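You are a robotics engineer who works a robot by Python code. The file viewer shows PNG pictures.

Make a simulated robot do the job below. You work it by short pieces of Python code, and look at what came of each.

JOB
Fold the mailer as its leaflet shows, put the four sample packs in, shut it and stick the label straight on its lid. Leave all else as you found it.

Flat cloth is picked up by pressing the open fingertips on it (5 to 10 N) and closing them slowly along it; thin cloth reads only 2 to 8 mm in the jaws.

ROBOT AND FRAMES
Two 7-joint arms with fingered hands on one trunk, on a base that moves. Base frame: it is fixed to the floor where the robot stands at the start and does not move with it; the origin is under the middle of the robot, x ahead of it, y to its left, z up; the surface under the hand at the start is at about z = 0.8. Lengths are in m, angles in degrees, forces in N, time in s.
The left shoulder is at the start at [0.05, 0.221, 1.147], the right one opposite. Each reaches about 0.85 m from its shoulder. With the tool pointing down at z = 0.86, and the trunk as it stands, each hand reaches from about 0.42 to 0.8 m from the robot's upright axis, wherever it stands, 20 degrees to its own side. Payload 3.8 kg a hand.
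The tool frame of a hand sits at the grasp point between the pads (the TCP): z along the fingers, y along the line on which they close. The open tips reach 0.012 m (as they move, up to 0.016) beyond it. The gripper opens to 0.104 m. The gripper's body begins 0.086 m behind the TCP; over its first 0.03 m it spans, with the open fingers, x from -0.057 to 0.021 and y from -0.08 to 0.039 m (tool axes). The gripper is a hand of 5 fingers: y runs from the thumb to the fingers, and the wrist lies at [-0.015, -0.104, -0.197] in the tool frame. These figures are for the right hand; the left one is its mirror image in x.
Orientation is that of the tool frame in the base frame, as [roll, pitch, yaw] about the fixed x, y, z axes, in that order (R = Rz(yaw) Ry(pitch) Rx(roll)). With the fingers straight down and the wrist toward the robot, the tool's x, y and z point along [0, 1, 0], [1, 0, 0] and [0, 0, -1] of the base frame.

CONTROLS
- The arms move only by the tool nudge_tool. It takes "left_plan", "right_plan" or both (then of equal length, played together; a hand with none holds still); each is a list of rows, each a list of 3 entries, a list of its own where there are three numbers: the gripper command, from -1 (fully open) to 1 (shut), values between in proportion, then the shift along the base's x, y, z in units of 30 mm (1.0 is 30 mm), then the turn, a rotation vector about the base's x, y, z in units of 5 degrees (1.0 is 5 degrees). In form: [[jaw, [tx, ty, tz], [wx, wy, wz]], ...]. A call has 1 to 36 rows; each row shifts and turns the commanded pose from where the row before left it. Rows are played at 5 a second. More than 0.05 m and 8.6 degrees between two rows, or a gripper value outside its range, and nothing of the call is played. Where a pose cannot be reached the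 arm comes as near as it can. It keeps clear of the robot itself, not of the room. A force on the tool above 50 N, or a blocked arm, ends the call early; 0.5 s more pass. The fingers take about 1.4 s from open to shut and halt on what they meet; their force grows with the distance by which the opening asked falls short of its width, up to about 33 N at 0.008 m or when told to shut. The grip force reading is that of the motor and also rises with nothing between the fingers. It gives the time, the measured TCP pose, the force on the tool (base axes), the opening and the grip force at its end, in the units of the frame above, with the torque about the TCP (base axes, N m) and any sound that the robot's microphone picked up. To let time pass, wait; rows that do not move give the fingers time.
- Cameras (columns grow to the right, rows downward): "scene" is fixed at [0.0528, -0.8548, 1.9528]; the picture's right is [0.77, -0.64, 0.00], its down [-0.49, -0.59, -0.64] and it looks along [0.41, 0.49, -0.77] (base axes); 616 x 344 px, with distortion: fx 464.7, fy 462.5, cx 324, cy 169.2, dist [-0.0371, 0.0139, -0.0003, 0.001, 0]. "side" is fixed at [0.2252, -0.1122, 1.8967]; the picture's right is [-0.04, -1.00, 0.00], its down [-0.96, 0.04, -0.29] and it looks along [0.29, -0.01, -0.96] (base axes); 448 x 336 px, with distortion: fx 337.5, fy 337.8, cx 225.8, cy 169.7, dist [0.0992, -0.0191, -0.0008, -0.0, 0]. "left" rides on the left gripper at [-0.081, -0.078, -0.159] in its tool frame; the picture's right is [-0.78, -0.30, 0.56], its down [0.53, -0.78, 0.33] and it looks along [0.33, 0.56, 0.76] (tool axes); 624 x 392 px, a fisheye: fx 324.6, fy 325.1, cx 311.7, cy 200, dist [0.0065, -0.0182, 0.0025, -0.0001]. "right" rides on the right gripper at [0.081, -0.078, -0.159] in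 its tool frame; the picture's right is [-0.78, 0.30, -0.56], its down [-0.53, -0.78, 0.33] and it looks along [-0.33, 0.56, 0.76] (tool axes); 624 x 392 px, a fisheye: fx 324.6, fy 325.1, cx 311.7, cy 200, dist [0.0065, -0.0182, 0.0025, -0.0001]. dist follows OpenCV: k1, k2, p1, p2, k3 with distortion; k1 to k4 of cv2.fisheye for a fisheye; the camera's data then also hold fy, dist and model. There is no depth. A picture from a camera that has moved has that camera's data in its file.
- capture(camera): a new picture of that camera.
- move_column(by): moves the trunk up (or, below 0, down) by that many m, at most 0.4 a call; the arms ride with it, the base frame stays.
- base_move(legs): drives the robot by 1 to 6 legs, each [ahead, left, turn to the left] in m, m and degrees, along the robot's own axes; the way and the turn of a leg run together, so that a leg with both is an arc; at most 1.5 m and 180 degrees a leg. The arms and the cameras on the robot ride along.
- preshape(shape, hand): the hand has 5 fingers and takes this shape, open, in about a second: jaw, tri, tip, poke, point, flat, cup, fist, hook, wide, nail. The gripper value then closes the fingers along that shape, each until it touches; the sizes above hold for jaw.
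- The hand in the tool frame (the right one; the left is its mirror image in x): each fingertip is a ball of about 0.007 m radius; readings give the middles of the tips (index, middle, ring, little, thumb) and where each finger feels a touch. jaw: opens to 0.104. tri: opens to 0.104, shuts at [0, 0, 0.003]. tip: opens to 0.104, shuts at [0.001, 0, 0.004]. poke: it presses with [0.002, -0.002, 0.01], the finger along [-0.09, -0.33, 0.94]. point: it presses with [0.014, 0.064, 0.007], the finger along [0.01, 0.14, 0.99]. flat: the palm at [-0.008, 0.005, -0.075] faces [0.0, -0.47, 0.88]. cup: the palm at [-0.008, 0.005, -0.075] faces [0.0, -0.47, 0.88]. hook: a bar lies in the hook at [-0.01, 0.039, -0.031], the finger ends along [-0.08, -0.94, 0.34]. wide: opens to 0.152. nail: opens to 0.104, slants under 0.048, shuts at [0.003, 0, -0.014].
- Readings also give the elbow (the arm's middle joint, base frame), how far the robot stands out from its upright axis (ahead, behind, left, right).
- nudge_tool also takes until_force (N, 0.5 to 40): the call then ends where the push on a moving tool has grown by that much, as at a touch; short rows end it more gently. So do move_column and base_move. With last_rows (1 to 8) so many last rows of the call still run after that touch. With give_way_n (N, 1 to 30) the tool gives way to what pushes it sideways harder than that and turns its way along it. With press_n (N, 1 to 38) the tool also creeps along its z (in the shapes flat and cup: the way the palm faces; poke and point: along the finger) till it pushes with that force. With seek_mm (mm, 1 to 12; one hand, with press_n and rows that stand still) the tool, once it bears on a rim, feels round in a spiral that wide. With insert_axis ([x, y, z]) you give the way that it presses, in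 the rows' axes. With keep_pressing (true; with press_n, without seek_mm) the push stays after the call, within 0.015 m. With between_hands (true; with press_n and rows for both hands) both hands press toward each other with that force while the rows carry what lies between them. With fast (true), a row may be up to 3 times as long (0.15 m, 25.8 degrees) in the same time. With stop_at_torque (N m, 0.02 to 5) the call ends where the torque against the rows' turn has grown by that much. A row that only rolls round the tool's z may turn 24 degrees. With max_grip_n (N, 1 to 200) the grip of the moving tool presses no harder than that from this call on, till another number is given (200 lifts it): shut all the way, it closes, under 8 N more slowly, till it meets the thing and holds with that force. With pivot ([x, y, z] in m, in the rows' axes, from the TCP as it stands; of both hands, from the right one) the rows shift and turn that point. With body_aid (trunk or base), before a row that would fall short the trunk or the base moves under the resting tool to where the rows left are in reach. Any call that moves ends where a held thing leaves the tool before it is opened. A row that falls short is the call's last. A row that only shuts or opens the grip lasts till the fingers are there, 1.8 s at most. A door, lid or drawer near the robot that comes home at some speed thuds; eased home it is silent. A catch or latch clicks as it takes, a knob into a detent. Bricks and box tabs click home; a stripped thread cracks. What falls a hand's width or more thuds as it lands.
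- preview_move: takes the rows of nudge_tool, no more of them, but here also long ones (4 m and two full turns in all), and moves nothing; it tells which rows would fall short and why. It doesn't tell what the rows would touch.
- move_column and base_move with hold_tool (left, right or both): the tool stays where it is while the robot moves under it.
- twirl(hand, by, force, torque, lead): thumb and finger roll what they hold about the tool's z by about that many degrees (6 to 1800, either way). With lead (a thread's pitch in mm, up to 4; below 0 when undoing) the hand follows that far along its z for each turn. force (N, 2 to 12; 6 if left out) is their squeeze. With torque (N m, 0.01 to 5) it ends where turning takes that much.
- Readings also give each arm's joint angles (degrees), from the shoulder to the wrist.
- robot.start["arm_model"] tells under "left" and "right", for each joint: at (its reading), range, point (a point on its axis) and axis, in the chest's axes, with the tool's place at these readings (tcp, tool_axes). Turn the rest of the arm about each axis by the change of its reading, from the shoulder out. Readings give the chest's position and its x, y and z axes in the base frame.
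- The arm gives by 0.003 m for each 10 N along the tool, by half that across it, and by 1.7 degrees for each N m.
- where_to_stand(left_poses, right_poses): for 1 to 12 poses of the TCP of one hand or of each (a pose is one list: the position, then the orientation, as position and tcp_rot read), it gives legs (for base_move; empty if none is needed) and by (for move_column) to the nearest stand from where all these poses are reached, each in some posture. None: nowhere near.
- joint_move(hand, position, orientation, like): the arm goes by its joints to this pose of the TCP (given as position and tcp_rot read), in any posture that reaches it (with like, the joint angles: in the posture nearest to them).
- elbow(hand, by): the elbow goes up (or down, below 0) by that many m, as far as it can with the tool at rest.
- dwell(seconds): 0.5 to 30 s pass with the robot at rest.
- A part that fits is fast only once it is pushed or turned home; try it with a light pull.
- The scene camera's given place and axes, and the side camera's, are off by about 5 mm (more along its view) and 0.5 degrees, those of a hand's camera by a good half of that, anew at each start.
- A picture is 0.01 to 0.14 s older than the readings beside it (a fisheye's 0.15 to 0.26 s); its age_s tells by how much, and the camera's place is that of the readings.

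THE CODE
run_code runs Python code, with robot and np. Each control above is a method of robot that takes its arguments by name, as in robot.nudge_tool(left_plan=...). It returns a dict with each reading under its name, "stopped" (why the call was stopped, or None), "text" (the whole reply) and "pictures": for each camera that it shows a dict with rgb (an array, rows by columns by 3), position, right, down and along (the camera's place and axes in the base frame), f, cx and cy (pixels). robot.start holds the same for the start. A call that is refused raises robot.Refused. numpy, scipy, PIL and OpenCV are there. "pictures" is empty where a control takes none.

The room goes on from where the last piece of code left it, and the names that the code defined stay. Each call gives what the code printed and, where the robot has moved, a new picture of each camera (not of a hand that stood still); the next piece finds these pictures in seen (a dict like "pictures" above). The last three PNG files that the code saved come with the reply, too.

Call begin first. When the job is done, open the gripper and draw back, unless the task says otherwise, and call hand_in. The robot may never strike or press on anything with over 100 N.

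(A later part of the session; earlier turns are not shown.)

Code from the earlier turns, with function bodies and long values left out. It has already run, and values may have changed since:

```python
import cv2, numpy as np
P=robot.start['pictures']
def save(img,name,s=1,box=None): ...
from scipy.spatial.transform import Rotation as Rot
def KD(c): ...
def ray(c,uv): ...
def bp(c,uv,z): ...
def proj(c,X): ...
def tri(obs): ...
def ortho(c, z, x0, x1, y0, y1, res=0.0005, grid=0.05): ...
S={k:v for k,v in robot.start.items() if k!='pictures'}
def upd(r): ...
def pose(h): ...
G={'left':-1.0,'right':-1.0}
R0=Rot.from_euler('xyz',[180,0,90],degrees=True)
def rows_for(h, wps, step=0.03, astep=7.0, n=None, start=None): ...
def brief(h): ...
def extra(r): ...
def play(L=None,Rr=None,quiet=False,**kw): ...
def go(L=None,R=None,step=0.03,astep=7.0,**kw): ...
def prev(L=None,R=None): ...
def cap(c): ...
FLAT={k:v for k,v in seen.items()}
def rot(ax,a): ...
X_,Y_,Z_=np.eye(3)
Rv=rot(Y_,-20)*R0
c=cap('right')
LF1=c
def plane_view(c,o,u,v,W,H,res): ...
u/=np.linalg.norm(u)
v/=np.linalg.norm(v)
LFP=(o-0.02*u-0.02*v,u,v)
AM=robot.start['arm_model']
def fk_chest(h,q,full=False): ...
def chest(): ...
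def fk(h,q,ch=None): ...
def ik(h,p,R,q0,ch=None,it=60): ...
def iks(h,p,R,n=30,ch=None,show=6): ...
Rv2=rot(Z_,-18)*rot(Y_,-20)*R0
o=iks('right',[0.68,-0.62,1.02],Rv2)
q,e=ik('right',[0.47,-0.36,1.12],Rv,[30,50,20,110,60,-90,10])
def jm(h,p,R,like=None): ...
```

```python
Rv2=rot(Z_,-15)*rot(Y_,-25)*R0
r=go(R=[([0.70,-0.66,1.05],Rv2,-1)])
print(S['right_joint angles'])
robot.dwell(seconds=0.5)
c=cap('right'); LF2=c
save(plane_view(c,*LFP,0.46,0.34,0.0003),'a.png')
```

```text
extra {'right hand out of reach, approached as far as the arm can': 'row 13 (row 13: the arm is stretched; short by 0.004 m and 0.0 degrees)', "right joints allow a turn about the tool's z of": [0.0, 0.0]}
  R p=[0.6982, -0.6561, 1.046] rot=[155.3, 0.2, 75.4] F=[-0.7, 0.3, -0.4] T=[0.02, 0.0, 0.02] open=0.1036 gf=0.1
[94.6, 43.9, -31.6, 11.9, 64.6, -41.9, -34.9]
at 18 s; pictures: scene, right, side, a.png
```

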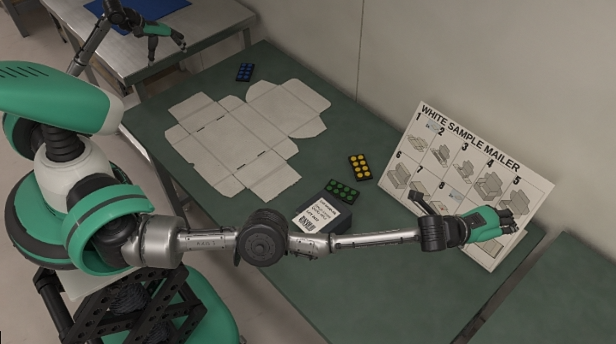

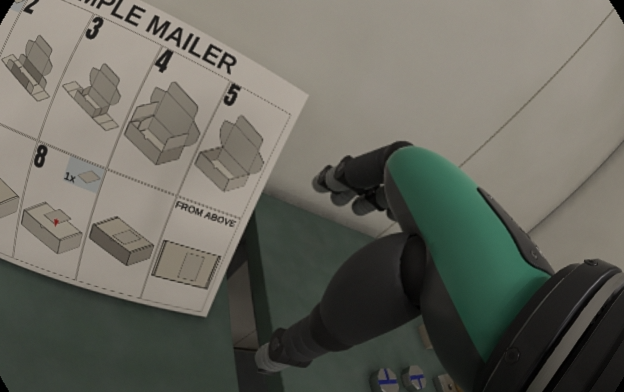

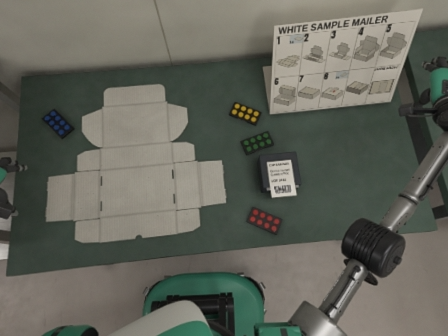

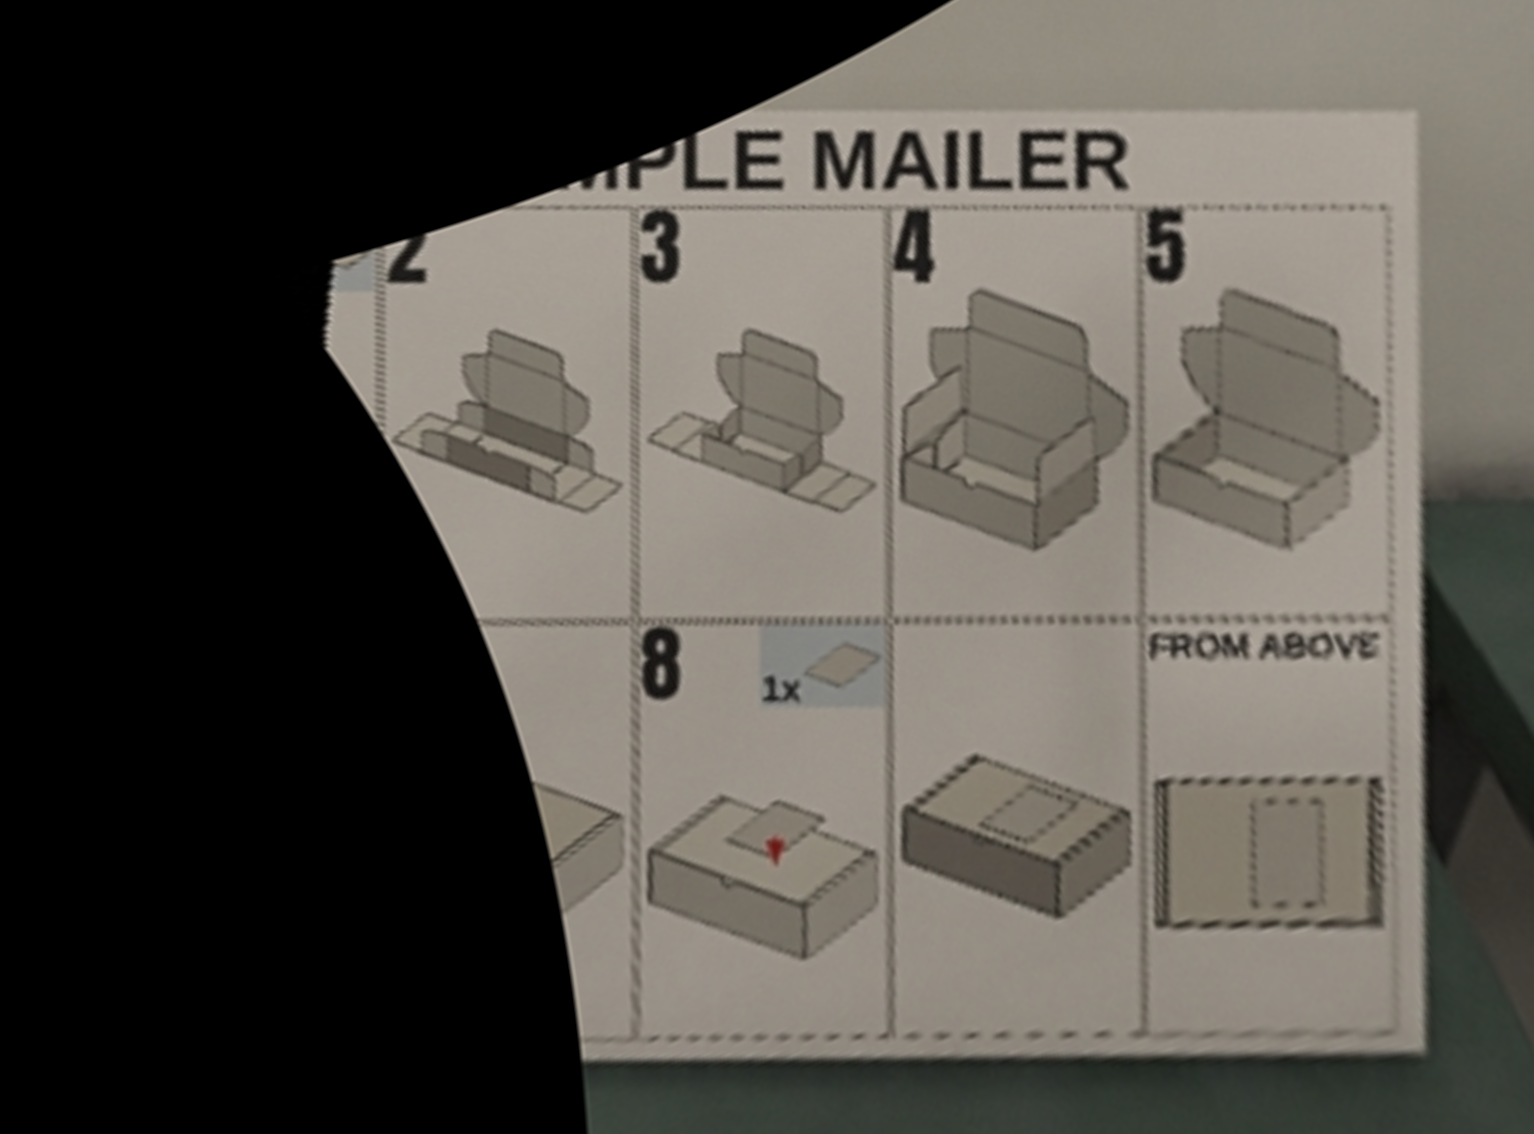

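```python
CAL=[]
def snap(h):
    upd(robot.dwell(seconds=0.5)); c=cap(h); c['hand']=h; c['pose']=pose(h); CAL.append(c); return c
r=go(R=[([0.55,-0.40,1.08],Rv,-1),([0.50,-0.10,1.05],R0,-1)],quiet=True); snap('right')
r=go(R=[([0.55,0.0,0.98],rot(Z_,30)*R0,-1)],quiet=True); snap('right')
r=go(R=[([0.58,-0.02,0.90],rot(Z_,80)*R0,-1)]); snap('right')
print(S['right_joint angles'])
r=go(R=[([0.62,-0.02,0.95],rot(Z_,80)*R0,-1),([0.66,0.05,1.0],rot(Z_,50)*R0,-1)]); snap('right')
r=go(R=[([0.50,-0.20,1.05],R0,-1)],quiet=True)
snap('left')
r=go(L=[([0.55,0.34,0.98],rot(Z_,-30)*R0,-1)],quiet=True); snap('left')
r=go(L=[([0.56,0.36,0.90],rot(Z_,-80)*R0,-1)]); snap('left')
r=go(L=[([0.60,0.36,0.95],rot(Z_,-80)*R0,-1),([0.66,0.30,1.0],rot(Z_,-50)*R0,-1)]); snap('left')
r=go(L=[([0.45,0.42,1.05],R0,-1)],quiet=True)
def mosaic(ims,name,cols=2,s=1):
    h=max(i.shape[0] for i in ims); w=max(i.shape[1] for i in ims)
    rows=(len(ims)+cols-1)//cols; M=np.zeros((rows*h,cols*w,3),np.uint8)
    for k,i in enumerate(ims): M[k//cols*h:k//cols*h+i.shape[0],k%cols*w:k%cols*w+i.shape[1]]=i
    save(M,name,s)
mosaic([c['rgb'] for c in CAL[:4]],'a.png',s=1.3); mosaic([c['rgb'] for c in CAL[4:]],'b.png',s=1.3)
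```

```text
extra {"right joints allow a turn about the tool's z of": [180.0, -40.0]}
  R p=[0.578, -0.021, 0.9006] rot=[179.8, -0.3, 170.3] F=[-0.2, -0.6, -0.4] T=[-0.01, 0.01, 0.01] open=0.1036 gf=0.1
[70.4, 21.8, -54.2, 72.2, 82.2, -75.6, -42.0]
  extra {"right joints allow a turn about the tool's z of": [90.0, -20.0]}
  R p=[0.661, 0.0495, 0.9973] rot=[179.9, 0.2, 139.5] F=[-0.5, -0.7, -0.5] T=[-0.01, -0.01, -0.03] open=0.1036 gf=0.1
  extra {"left joints allow a turn about the tool's z of": [40.0, -150.0]}
  L p=[0.5593, 0.362, 0.9011] rot=[179.5, 0.1, 9.8] F=[-0.2, -0.4, -1.2] T=[0.0, 0.04, 0.03] open=0.1040 gf=0.1
  extra {"left joints allow a turn about the tool's z of": [20.0, -150.0]}
  L p=[0.6594, 0.2985, 1.0017] rot=[-179.9, 0.0, 40.0] F=[0.2, -0.3, -0.8] T=[0.01, -0.01, 0.02] open=0.1040 gf=0.1
at 43 s; pictures: scene, right, left, side, a.png, b.png
```

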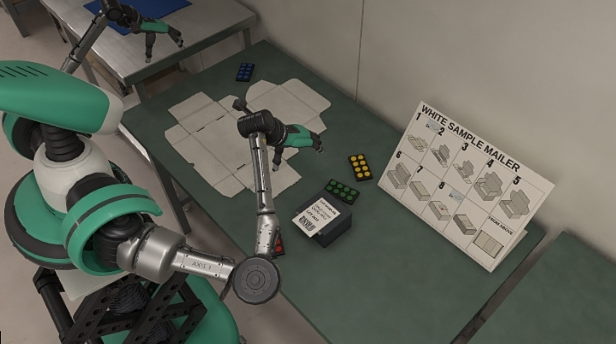

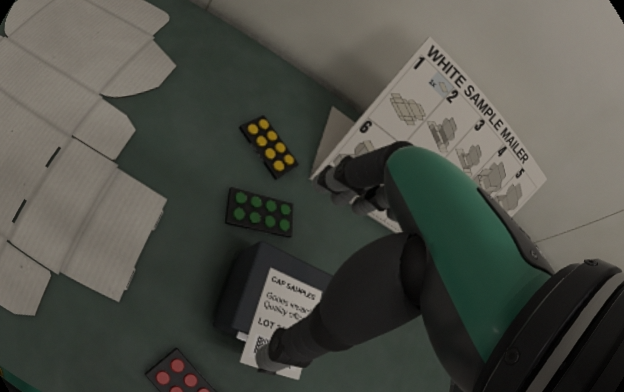

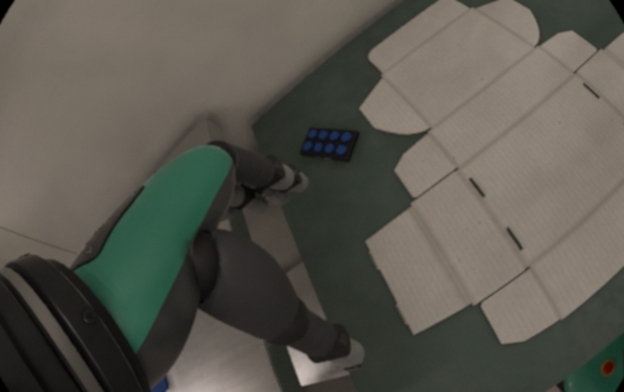

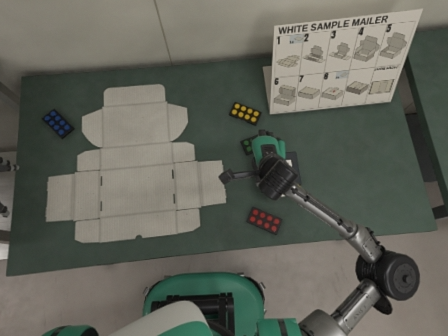

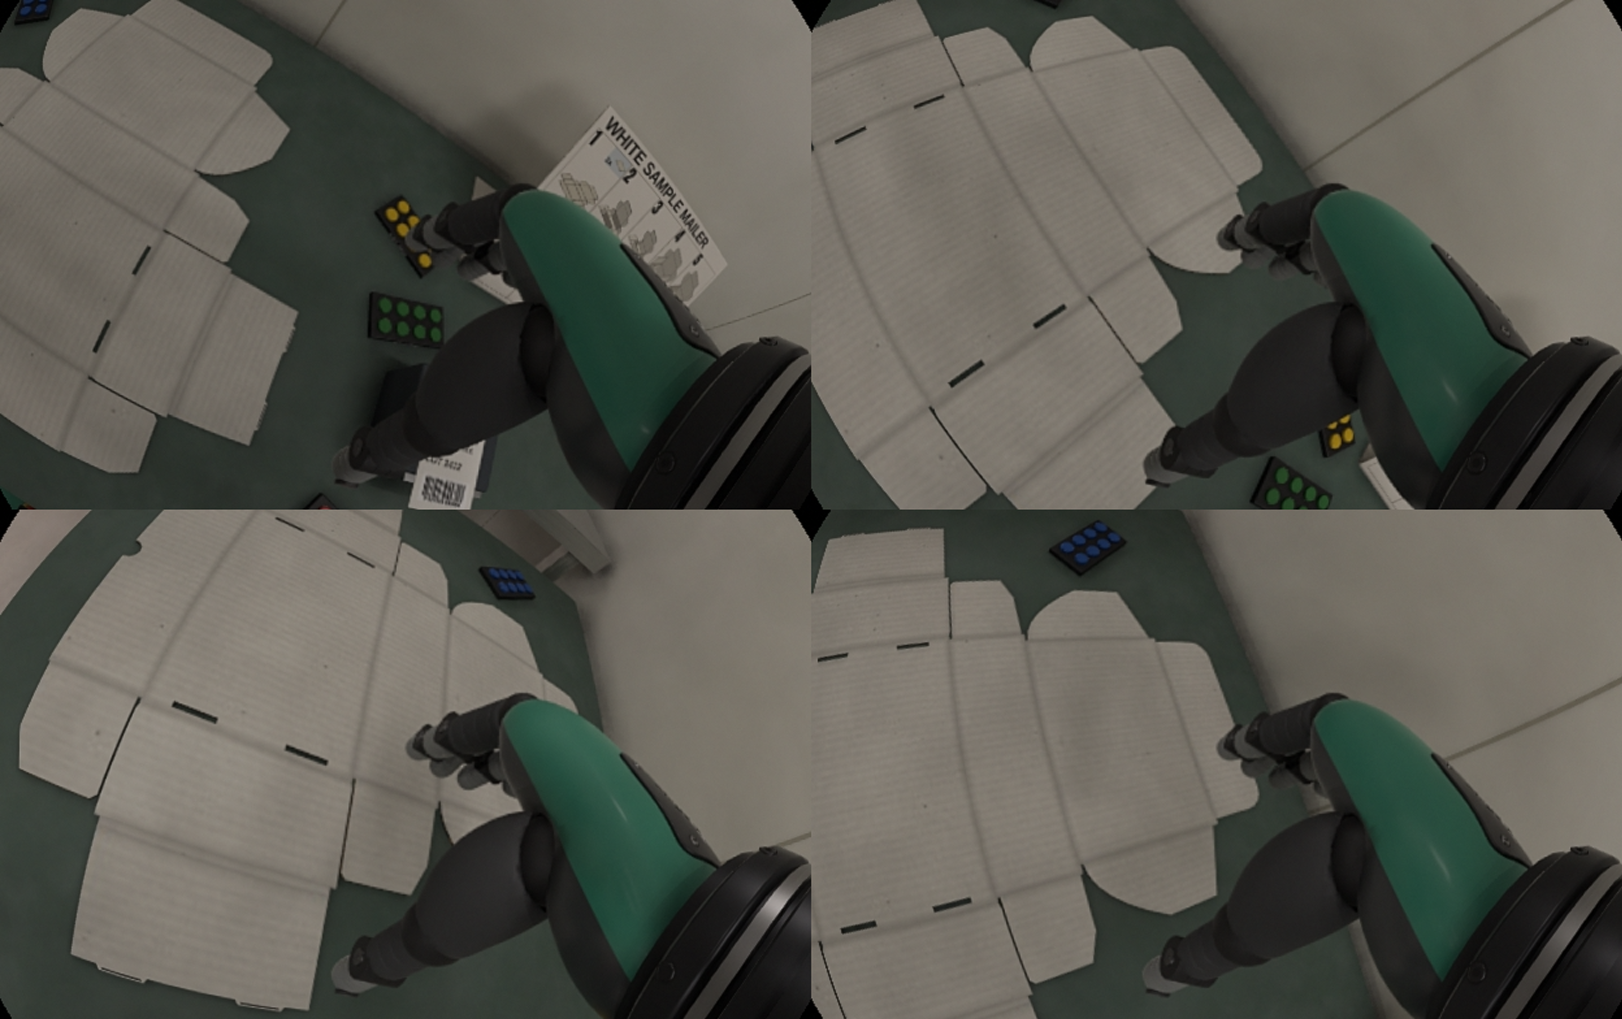

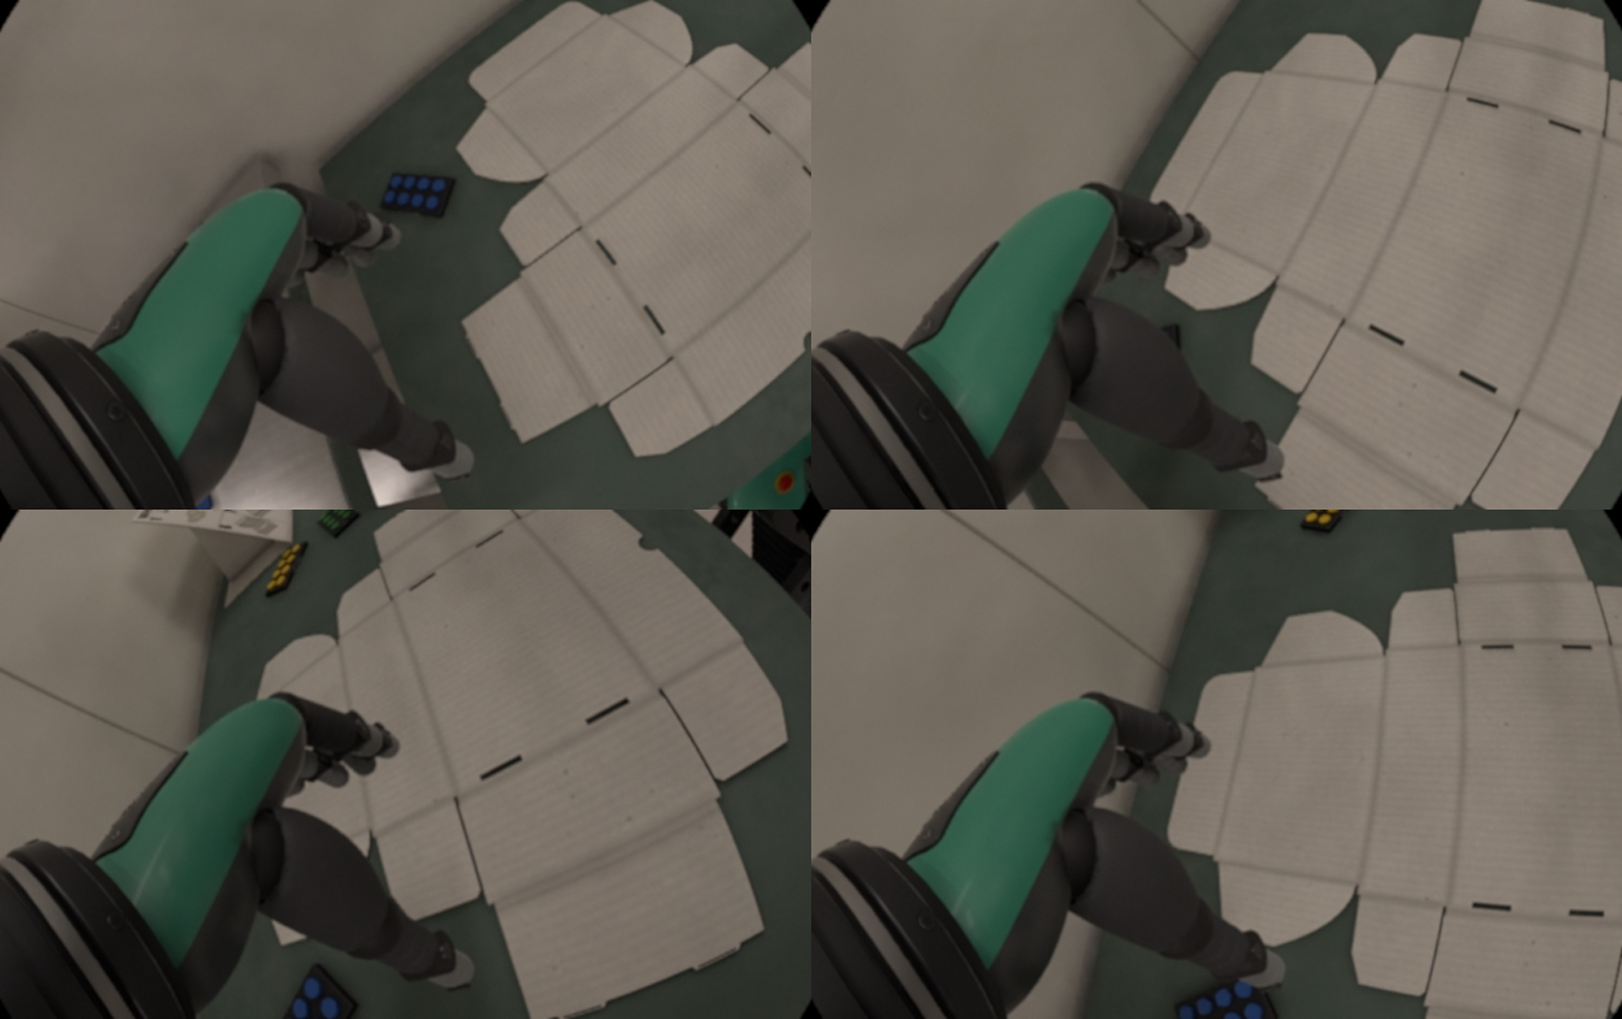

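```python
from scipy.optimize import least_squares
from scipy import ndimage as ndi
def avgcap(name,n=4):
    cs=[cap(name) for i in range(n)]; c=dict(cs[0]); c['rgb']=np.mean([x['rgb'].astype(float) for x in cs],0).round().astype(np.uint8); return c
VIEWS=[]
for c in CAL: VIEWS.append((c['hand'],c))
VIEWS+= [('right',P['right']),('left',P['left']),('right',FLAT['right']),('left',FLAT['left']),('right',LF1),('right',seen['right']),('left',seen['left'])]
# fixed views with arm away: median of those I have
side0=dict(P['side']); side0['rgb']=np.median([P['side']['rgb'],FLAT['side']['rgb'],seen['side']['rgb']],0).astype(np.uint8)
VIEWS+=[('side',P['side']),('side',FLAT['side']),('side',seen['side']),('scene',seen['scene']),('scene',FLAT['scene']),('scene',P['scene'])]
pts0={'sLB':[0.539,0.291,0.803],'sLF':[0.452,0.286,0.803],'sRB':[0.551,0.056,0.803],'sRF':[0.463,0.050,0.803]}
def slot_obs(c,X):
    uv=proj(c,X)[0]; H,W=c['rgb'].shape[:2]
    if not(8<uv[0]<W-8 and 8<uv[1]<H-8): return None
    z=0.803; res=0.0005
    im=ortho(c,z,X[0]-0.03,X[0]+0.03,X[1]-0.02,X[1]+0.02,res,0).astype(float).mean(2)
    med=np.median(im)
    if med<90: return None
    d=np.clip(med-im-0.2*med,0,None); 
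    lab,n=ndi.label(d>0)
    best=None
    for i in range(1,n+1):
        m=lab==i; rr,cc=np.nonzero(m)
        L=(rr.max()-rr.min())*res; Wd=(cc.max()-cc.min())*res
        if 0.026<L<0.040 and Wd<0.012 and rr.min()>0 and rr.max()<im.shape[0]-1:
            w=d[m]; cx=(cc*w).sum()/w.sum(); prof=(d*m).sum(1); idx=np.nonzero(prof>0.4*np.median(prof[prof>0]))[0]; cy=(idx.min()+idx.max())/2
            best=np.array([X[0]+0.03-cy*res,X[1]+0.02-cx*res,z])
    return None if best is None else proj(c,best)[0]
OBS=[]
for vi,(n,c) in enumerate(VIEWS):
    for k,X in pts0.items():
        o=slot_obs(c,X)
        if o is not None: OBS.append((vi,k,o))
print(len(OBS),[(vi,k) for vi,k,o in OBS])
def dots(c,col):
    hsv=cv2.cvtColor(cv2.resize(c['rgb'],None,fx=4,fy=4,interpolation=cv2.INTER_CUBIC),cv2.COLOR_RGB2HSV).astype(int)
    h,s,v=hsv[...,0],hsv[...,1],hsv[...,2]
    m={'yellow':(h>15)&(h<32)&(s>130)&(v>95),'red':((h<8)|(h>172))&(s>130)&(v>75),'blue':(h>103)&(h<122)&(s>120)&(v>58),'green':(h>50)&(h<72)&(s>100)&(v>60)}[col]
    lab,n=ndi.label(m); out=[]
    for i,sl in enumerate(ndi.find_objects(lab)):
        mm=lab[sl]==i+1
        if mm.sum()>60:
            rr,cc=np.nonzero(mm); out.append(((cc.mean()+sl[1].start+0.5)/4-0.5,(rr.mean()+sl[0].start+0.5)/4-0.5,mm.sum()))
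    return np.array(out)
PK0={'yellow':[0.765,-0.2],'green':[0.655,-0.235],'red':[0.38,-0.24],'blue':[0.75,0.445]}
for col in PK0:
    for vi,(n,c) in enumerate(VIEWS):
        d=dots(c,col)
        if len(d)==0: continue
        X=bp(c,d[:,:2],0.815); m=np.linalg.norm(X[:,:2]-PK0[col],axis=1)<0.06
        if m.sum()==8 and d[m,2].min()>0.45*d[m,2].max():
            ctr=X[m].mean(0); OBS.append((vi,col,proj(c,ctr)[0])); pts0[col]=list(PK0[col])+[0.815]; print(col,vi,n,ctr)
```

```text
62 [(0, 'sRB'), (0, 'sRF'), (1, 'sLB'), (1, 'sLF'), (1, 'sRB'), (1, 'sRF'), (2, 'sLB'), (2, 'sLF'), (2, 'sRB'), (2, 'sRF'), (3, 'sLB'), (3, 'sLF'), (3, 'sRB'), (3, 'sRF'), (4, 'sLB'), (4, 'sLF'), (4, 'sRB'), (5, 'sLB'), (5, 'sLF'), (5, 'sRB'), (5, 'sRF'), (6, 'sLB'), (6, 'sLF'), (6, 'sRB'), (6, 'sRF'), (7, 'sLB'), (7, 'sLF'), (7, 'sRB'), (7, 'sRF'), (8, 'sRB'), (8, 'sRF'), (9, 'sLB'), (9, 'sLF'), (9, 'sRB'), (10, 'sRB'), (10, 'sRF'), (11, 'sLB'), (11, 'sLF'), (11, 'sRB'), (13, 'sRB'), (13, 'sRF'), (14, 'sLB'), (14, 'sLF'), (14, 'sRB'), (15, 'sLB'), (15, 'sLF'), (15, 'sRB'), (16, 'sLB'), (16, 'sLF'), (16, 'sRB'), (16, 'sRF'), (17, 'sLB'), (17, 'sLF'), (17, 'sRB'), (17, 'sRF'), (18, 'sLB'), (18, 'sLF'), (18, 'sRF'), (19, 'sLF'), (19, 'sRF'), (20, 'sLF'), (20, 'sRB')]
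yellow 10 right [ 0.7554 -0.1942  0.815 ]
yellow 12 right [ 0.7504 -0.1959  0.815 ]
yellow 13 right [ 0.7562 -0.1916  0.815 ]
yellow 15 side [ 0.7613 -0.1995  0.815 ]
yellow 16 side [ 0.7613 -0.1995  0.815 ]
yellow 17 side [ 0.7613 -0.1995  0.815 ]
yellow 18 scene [ 0.7514 -0.1878  0.815 ]
yellow 19 scene [ 0.7514 -0.1878  0.815 ]
yellow 20 scene [ 0.7514 -0.1878  0.815 ]
green 0 right [ 0.6466 -0.2279  0.815 ]
green 10 right [ 0.6442 -0.2311  0.815 ]
green 13 right [ 0.6455 -0.2278  0.815 ]
green 18 scene [ 0.6405 -0.2236  0.815 ]
green 19 scene [ 0.6404 -0.2236  0.815 ]
green 20 scene [ 0.6404 -0.2236  0.815 ]
red 16 side [ 0.3816 -0.2403  0.815 ]
red 17 side [ 0.3817 -0.2401  0.815 ]
blue 3 right [0.7318 0.4427 0.815 ]
blue 4 left [0.7451 0.4475 0.815 ]
blue 9 left [0.7468 0.4494 0.815 ]
blue 11 left [0.7463 0.4475 0.815 ]
blue 14 left [0.7467 0.4482 0.815 ]
blue 15 side [0.7431 0.4457 0.815 ]
blue 16 side [0.7431 0.4457 0.815 ]
blue 17 side [0.7431 0.4457 0.815 ]
at 43 s; pictures: none, as the robot has not moved
```

```python
corn={'iRB':[0.593,-0.109,0.803],'iRF':[0.438,-0.118,0.803],'iLB':[0.560,0.461,0.803],'iLF':[0.407,0.452,0.803],
      'dR':[0.796,0.009,0.803],'dL':[0.777,0.372,0.803]}
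def corner_obs(c,X,rad=0.016):
    uv=proj(c,X)[0]; H,W=c['rgb'].shape[:2]
    if not(10<uv[0]<W-10 and 10<uv[1]<H-10): return None
    res=0.0005
    im=ortho(c,X[2],X[0]-0.03,X[0]+0.03,X[1]-0.03,X[1]+0.03,res,0)
    g=im[...,0].astype(np.float32)
    lo,hi=np.percentile(g,10),np.percentile(g,95)
    if lo<35 or lo>75 or hi<110: return None
    m=(g>(lo+hi)/2).astype(np.float32)
    fr=cv2.GaussianBlur(m,(0,0),10)
    cs,_=cv2.findContours(m.astype(np.uint8),cv2.RETR_EXTERNAL,cv2.CHAIN_APPROX_NONE)
    cn=max(cs,key=len)[:,0,:]
    ok=np.hypot(cn[:,0]-60,cn[:,1]-60)<rad/res
    if not ok.any(): return None
    i=np.argmin(np.where(ok,fr[cn[:,1],cn[:,0]],9))
    if fr[cn[i,1],cn[i,0]]>0.42: return None
    a=cn[(i+np.arange(6,28))%len(cn)].astype(np.float32); b=cn[(i-np.arange(6,28))%len(cn)].astype(np.float32)
    la=cv2.fitLine(a,cv2.DIST_L2,0,.01,.01).ravel(); lb=cv2.fitLine(b,cv2.DIST_L2,0,.01,.01).ravel()
    t=np.linalg.solve(np.array([[la[0],-lb[0]],[la[1],-lb[1]]]),lb[2:]-la[2:]); p=la[2:]+t[0]*la[:2]
    return proj(c,[X[0]+0.03-p[1]*res,X[1]+0.03-p[0]*res,X[2]])[0]
OBS2=list(OBS); pts1=dict(pts0); pts1.update(corn)
for vi,(n,c) in enumerate(VIEWS):
    for k,X in corn.items():
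        try: o=corner_obs(c,X)
        except Exception as e: o=None
        if o is not None: OBS2.append((vi,k,o))
names=list(pts1); cams=['left','right','side','scene']
def corr(c,x):
    d=dict(c); Rm=np.stack([c['right'],c['down'],c['along']],1)
    U,_,Vt=np.linalg.svd(Rm); Rm=U@Vt
    R2=Rm@Rot.from_rotvec(x[3:]).as_matrix(); d['position']=c['position']+Rm@x[:3]; d['right'],d['down'],d['along']=R2.T
    return d
def resid(x):
    cx={n:x[6*i:6*i+6] for i,n in enumerate(cams)}; X=x[24:].reshape(-1,3)
    cs=[corr(c,cx[n]) for n,c in VIEWS]
    r=[]
    for vi,k,o in OBS2:
        w=1/0.7 if VIEWS[vi][0] in('left','right') else 1/0.5
        r+=list((proj(cs[vi],X[names.index(k)])[0]-o)*w)
    for n in cams:
        s=(0.003,0.005) if n in('left','right') else (0.006,0.009)
        r+=list(cx[n][:3]/s[0])+list(cx[n][3:]/s[1])
    return np.array(r)
x0=np.r_[np.zeros(24),np.array([pts1[k] for k in names]).ravel()]
sol=least_squares(resid,x0,loss='soft_l1',x_scale=0.01)
CX={n:sol.x[6*i:6*i+6] for i,n in enumerate(cams)}
for n in cams: print(n,CX[n][:3],np.degrees(CX[n][3:]))
for k,X in zip(names,sol.x[24:].reshape(-1,3)): print(k,X,sum(1 for o in OBS2 if o[1]==k))
rr=sol.fun[:2*len(OBS2)].reshape(-1,2); print(np.median(np.abs(rr)),[(OBS2[i][0],OBS2[i][1],np.round(rr[i],1).tolist()) for i in np.nonzero(np.abs(rr).max(1)>2.5)[0]])
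```

```text
left [ 0.0006 -0.0018  0.0022] [-0.3626  0.2031  0.1808]
right [ 0.0035 -0.0012  0.0029] [-0.1775 -0.0399  0.5349]
side [-0.0024 -0.0007  0.0041] [-0.1131 -0.0255  0.0991]
scene [ 0.0034  0.0005 -0.0044] [-0.0476  0.2684  0.0439]
sLB [0.5334 0.291  0.805 ] 14
sLF [0.4498 0.2857 0.8051] 16
sRB [0.5482 0.0577 0.8046] 18
sRF [0.4649 0.0526 0.8043] 14
yellow [ 0.7579 -0.1965  0.8156] 9
green [ 0.6475 -0.2315  0.8146] 6
red [ 0.3796 -0.2355  0.8233] 2
blue [0.7418 0.4465 0.8141] 8
iRB [ 0.5905 -0.107   0.804 ] 12
iRF [ 0.4441 -0.1168  0.8021] 8
iLB [0.5539 0.4594 0.8056] 11
iLF [0.4081 0.4504 0.8045] 10
dR [0.7912 0.0088 0.8041] 10
dL [0.7679 0.3703 0.8051] 11
0.27919273184372173 [(10, 'sRF', [-1.0, -2.8]), (10, 'iRF', [-2.0, -2.8]), (15, 'iRB', [10.3, -0.5]), (18, 'iRF', [-0.8, -3.6])]
at 43 s; pictures: none, as the robot has not moved
```

```python
_cap=cap
def cap(n):
    return corr(robot.capture(camera=n)['pictures'][n],CX[n])
def sn(n): return corr(seen[n],CX[n])
class Fr:
    def __init__(s,x,y,a,z=0.802): s.o=np.array([x,y,z]); s.a=a; s.R=rot(Z_,a)
    def w(s,p): return s.o+s.R.apply(np.array(p,float))
    def l(s,p): return s.R.inv().apply(np.array(p,float)-s.o)
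B=Fr(0.4991,0.1718,3.65)
def orthoF(c,F,h,x0,x1,y0,y1,res=0.0005,grid=0.02):
    xs=np.arange(x1,x0,-res); ys=np.arange(y1,y0,-res)
    X,Y=np.meshgrid(xs,ys,indexing='ij')
    uv=proj(c,F.w(np.stack([X.ravel(),Y.ravel(),np.full(X.size,h)],1))).reshape(X.shape+(2,)).astype(np.float32)
    im=np.ascontiguousarray(cv2.remap(c['rgb'],uv[...,0],uv[...,1],cv2.INTER_CUBIC))
    if grid:
        for x in np.arange(np.ceil(x0/grid)*grid,x1,grid):
            r=int(round((x1-x)/res)); cv2.putText(im,'%d'%round(x*1000),(2,r+4),0,0.4,(255,255,0),1)
            for y in np.arange(np.ceil(y0/grid)*grid,y1,grid):
                cc=int(round((y1-y)/res)); cv2.drawMarker(im,(cc,r),(255,0,0),cv2.MARKER_CROSS,4,1)
        for y in np.arange(np.ceil(y0/grid)*grid,y1,grid):
            cc=int(round((y1-y)/res)); cv2.putText(im,'%d'%round(y*1000),(cc-12,12),0,0.35,(255,255,0),1)
    return im
save(orthoF(corr(CAL[2],CX['right']),B,0.0025,-0.18,0.18,-0.31,0.0,0.0003),'a.png')
save(orthoF(corr(CAL[3],CX['right']),B,0.0025,0.05,0.42,-0.22,0.22,0.0004),'b.png')
save(orthoF(corr(FLAT['side'],CX['side']),B,0.0025,-0.24,0.52,-0.36,0.44,0.0007,0.04),'c.png')
```

```text
at 43 s; pictures: a.png, b.png, c.png
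```

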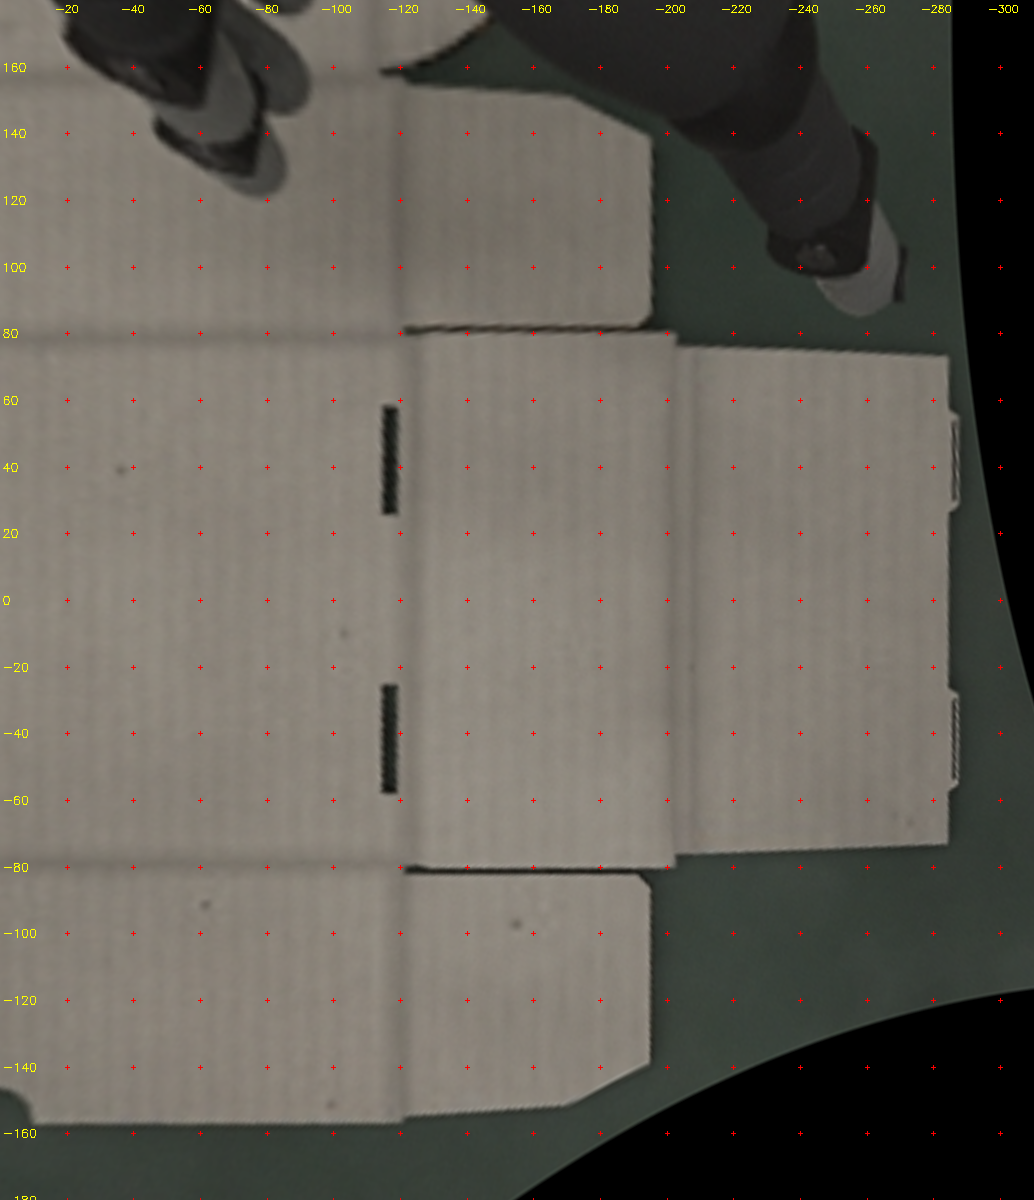

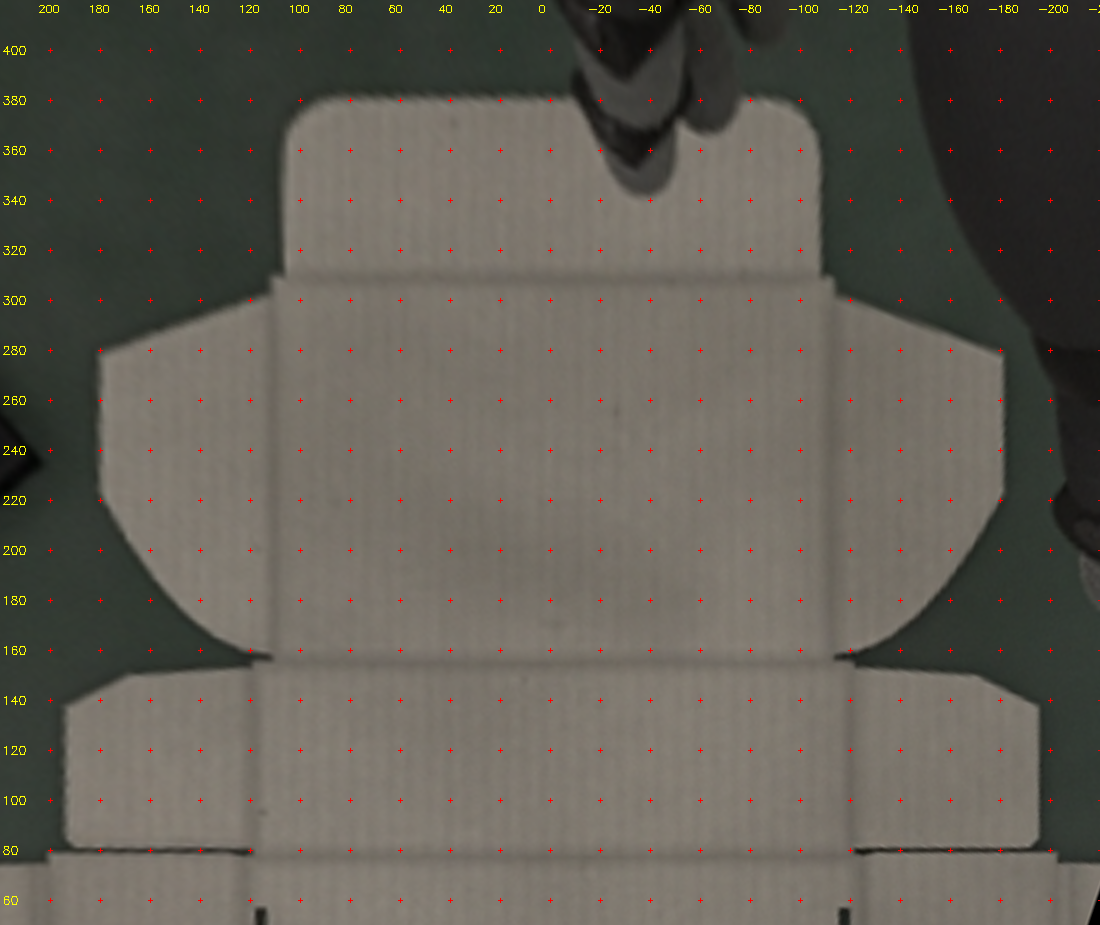

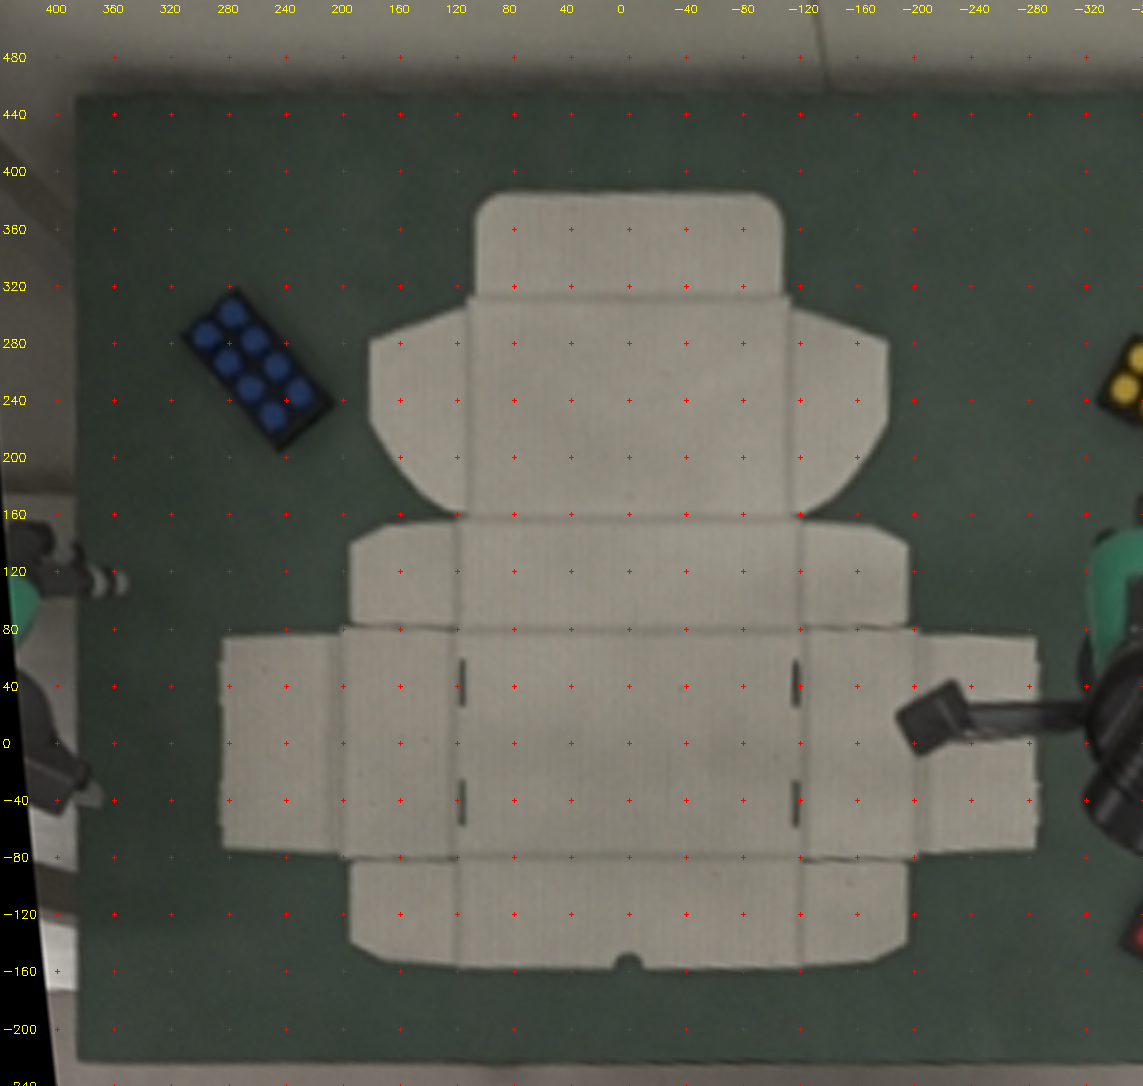

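```python
Rs=rot(Z_,84)*rot(Y_,-35)*R0
prev(R=[([0.60,0.02,1.03],Rs,-1)])
r=go(L=[([0.50,0.27,1.00],R0,-1)],R=[([0.60,0.02,1.03],Rs,-1)])
SH={}
def shape(h,s):
    r=upd(robot.preshape(shape=s,hand=h)); G[h]=-1.0; extra(r); print(h,s,S[h+'_opening'],S[h+'_fingertips']); return r
def grip(h,g,n=1,**kw):
    rows=[[float(g),[0,0,0],[0,0,0]]]*n
    return play(rows if h=='left' else None,rows if h=='right' else None,**kw)
def shot(name):
    upd(robot.dwell(seconds=0.5)); SH[name]=(cap('right'),pose('left'),np.array(S['left_fingertips']),cap('left')); print(name,S['left_opening'],S['left_fingertips'])
shot('jaw')
grip('left',1,quiet=True); shot('jaw shut')
for s in ['nail','point','poke','flat']:
    shape('left',s); shot(s)
    if s=='nail':
        grip('left',0.1,quiet=True); shot('nail48')
        grip('left',0.6,quiet=True); shot('nail20')
        grip('left',1,quiet=True); shot('nail shut')
def handview(name,res=0.0004):
    c,(p,R),tips,_=SH[name]
    o=p+R.apply([0,-0.10,-0.15]); im=plane_view(c,o,R.apply([0,1,0]),R.apply([0,0,1]),0.23,0.18,res)
    im=np.ascontiguousarray(im)
    for y in np.arange(-0.1,0.13,0.02):
        for z in np.arange(-0.14,0.03,0.02): cv2.drawMarker(im,(int((y+0.1)/res),int((z+0.15)/res)),(255,0,0) if abs(y)>1e-6 and abs(z)>1e-6 else (255,255,0),cv2.MARKER_CROSS,4,1)
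    cv2.putText(im,name,(5,20),0,0.7,(255,255,0),1)
    return im
mosaic([handview(n) for n in SH],'a.png',3)
```

```text
every row is in reach
right fingertips at the last pose, as now bent (base frame): [[0.598, 0.07, 1.062], [0.615, 0.07, 1.062], [0.632, 0.066, 1.065], [0.645, 0.052, 1.08], [0.594, -0.027, 0.996]]
  extra {"left joints allow a turn about the tool's z of": [200.0, -140.0], "right joints allow a turn about the tool's z of": [200.0, -40.0]}
  L p=[0.4998, 0.2726, 0.9979] rot=[-179.8, 0.0, 90.1] F=[-0.4, 0.7, -0.4] T=[-0.02, -0.01, -0.04] open=0.1040 gf=0.0
  R p=[0.5998, 0.0206, 1.0317] rot=[144.8, -0.1, 174.3] F=[0.9, -0.5, -0.2] T=[0.03, 0.01, -0.03] open=0.1036 gf=0.1
jaw 0.104 [[-0.0058, 0.058, 0.002], [0.0108, 0.0591, 0.004], [0.0282, 0.0605, -0.0006], [0.0431, 0.0566, -0.0192], [-0.0003, -0.0594, 0.0025]]
jaw shut 0.0 [[-0.0072, 0.0029, 0.0044], [0.0131, -0.0001, 0.0027], [0.0268, 0.0035, 0.0004], [0.0431, 0.0055, -0.0122], [0.0011, 0.0028, -0.0009]]
left nail 0.0954 [[-0.0009, 0.0543, 0.005], [0.0092, -0.0046, -0.0449], [0.0252, -0.0081, -0.0531], [0.0355, -0.0086, -0.0587], [-0.0004, -0.0509, 0.0041]]
nail 0.0939 [[0.0004, 0.0551, 0.0031], [0.0093, -0.003, -0.0471], [0.025, -0.0068, -0.0559], [0.0361, -0.008, -0.0611], [0.0002, -0.0591, 0.001]]
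nail48 0.0464 [[-0.0004, 0.0303, -0.0141], [0.0101, -0.0042, -0.0469], [0.0246, -0.0069, -0.0554], [0.036, -0.0077, -0.062], [-0.0009, -0.0302, -0.0153]]
nail20 0.0216 [[-0.0035, 0.0186, -0.0134], [0.0101, -0.0042, -0.0469], [0.0246, -0.0069, -0.0554], [0.0359, -0.0094, -0.0622], [-0.0014, -0.0185, -0.0151]]
nail shut 0.0 [[-0.0047, 0.0032, -0.0139], [0.0089, -0.0038, -0.052], [0.0237, -0.007, -0.0587], [0.036, -0.0076, -0.0672], [-0.0025, -0.0063, -0.0151]]
left point 0.0 [[-0.0138, 0.0648, -0.0011], [0.0095, -0.0069, -0.0551], [0.0247, -0.0115, -0.0582], [0.0367, -0.0102, -0.0615], [-0.0182, 0.0345, -0.0271]]
point 0.0 [[-0.0132, 0.0627, 0.0005], [0.0103, -0.008, -0.0574], [0.0249, -0.01, -0.0628], [0.0363, -0.0098, -0.0672], [-0.0186, 0.0306, -0.027]]
left poke 0.0 [[-0.0021, 0.0065, 0.0046], [0.0085, -0.0024, -0.0451], [0.0253, -0.007, -0.0518], [0.0389, -0.009, -0.055], [-0.01, 0.0001, -0.0387]]
poke 0.0 [[-0.002, -0.0009, 0.0038], [0.0085, -0.004, -0.0475], [0.025, -0.0071, -0.0552], [0.0376, -0.008, -0.0623], [-0.006, -0.0027, -0.0414]]
left flat 0.0959 [[-0.0105, 0.0947, -0.0232], [0.011, 0.0999, -0.014], [0.033, 0.0931, -0.0188], [0.0536, 0.0657, -0.0268], [-0.0436, 0.055, -0.0471]]
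flat 0.0 [[-0.0117, 0.096, -0.0238], [0.0114, 0.1062, -0.019], [0.0325, 0.0976, -0.0235], [0.0558, 0.0761, -0.0358], [-0.0408, 0.0569, -0.0468]]
at 65 s; pictures: scene, right, left, side, a.png
```

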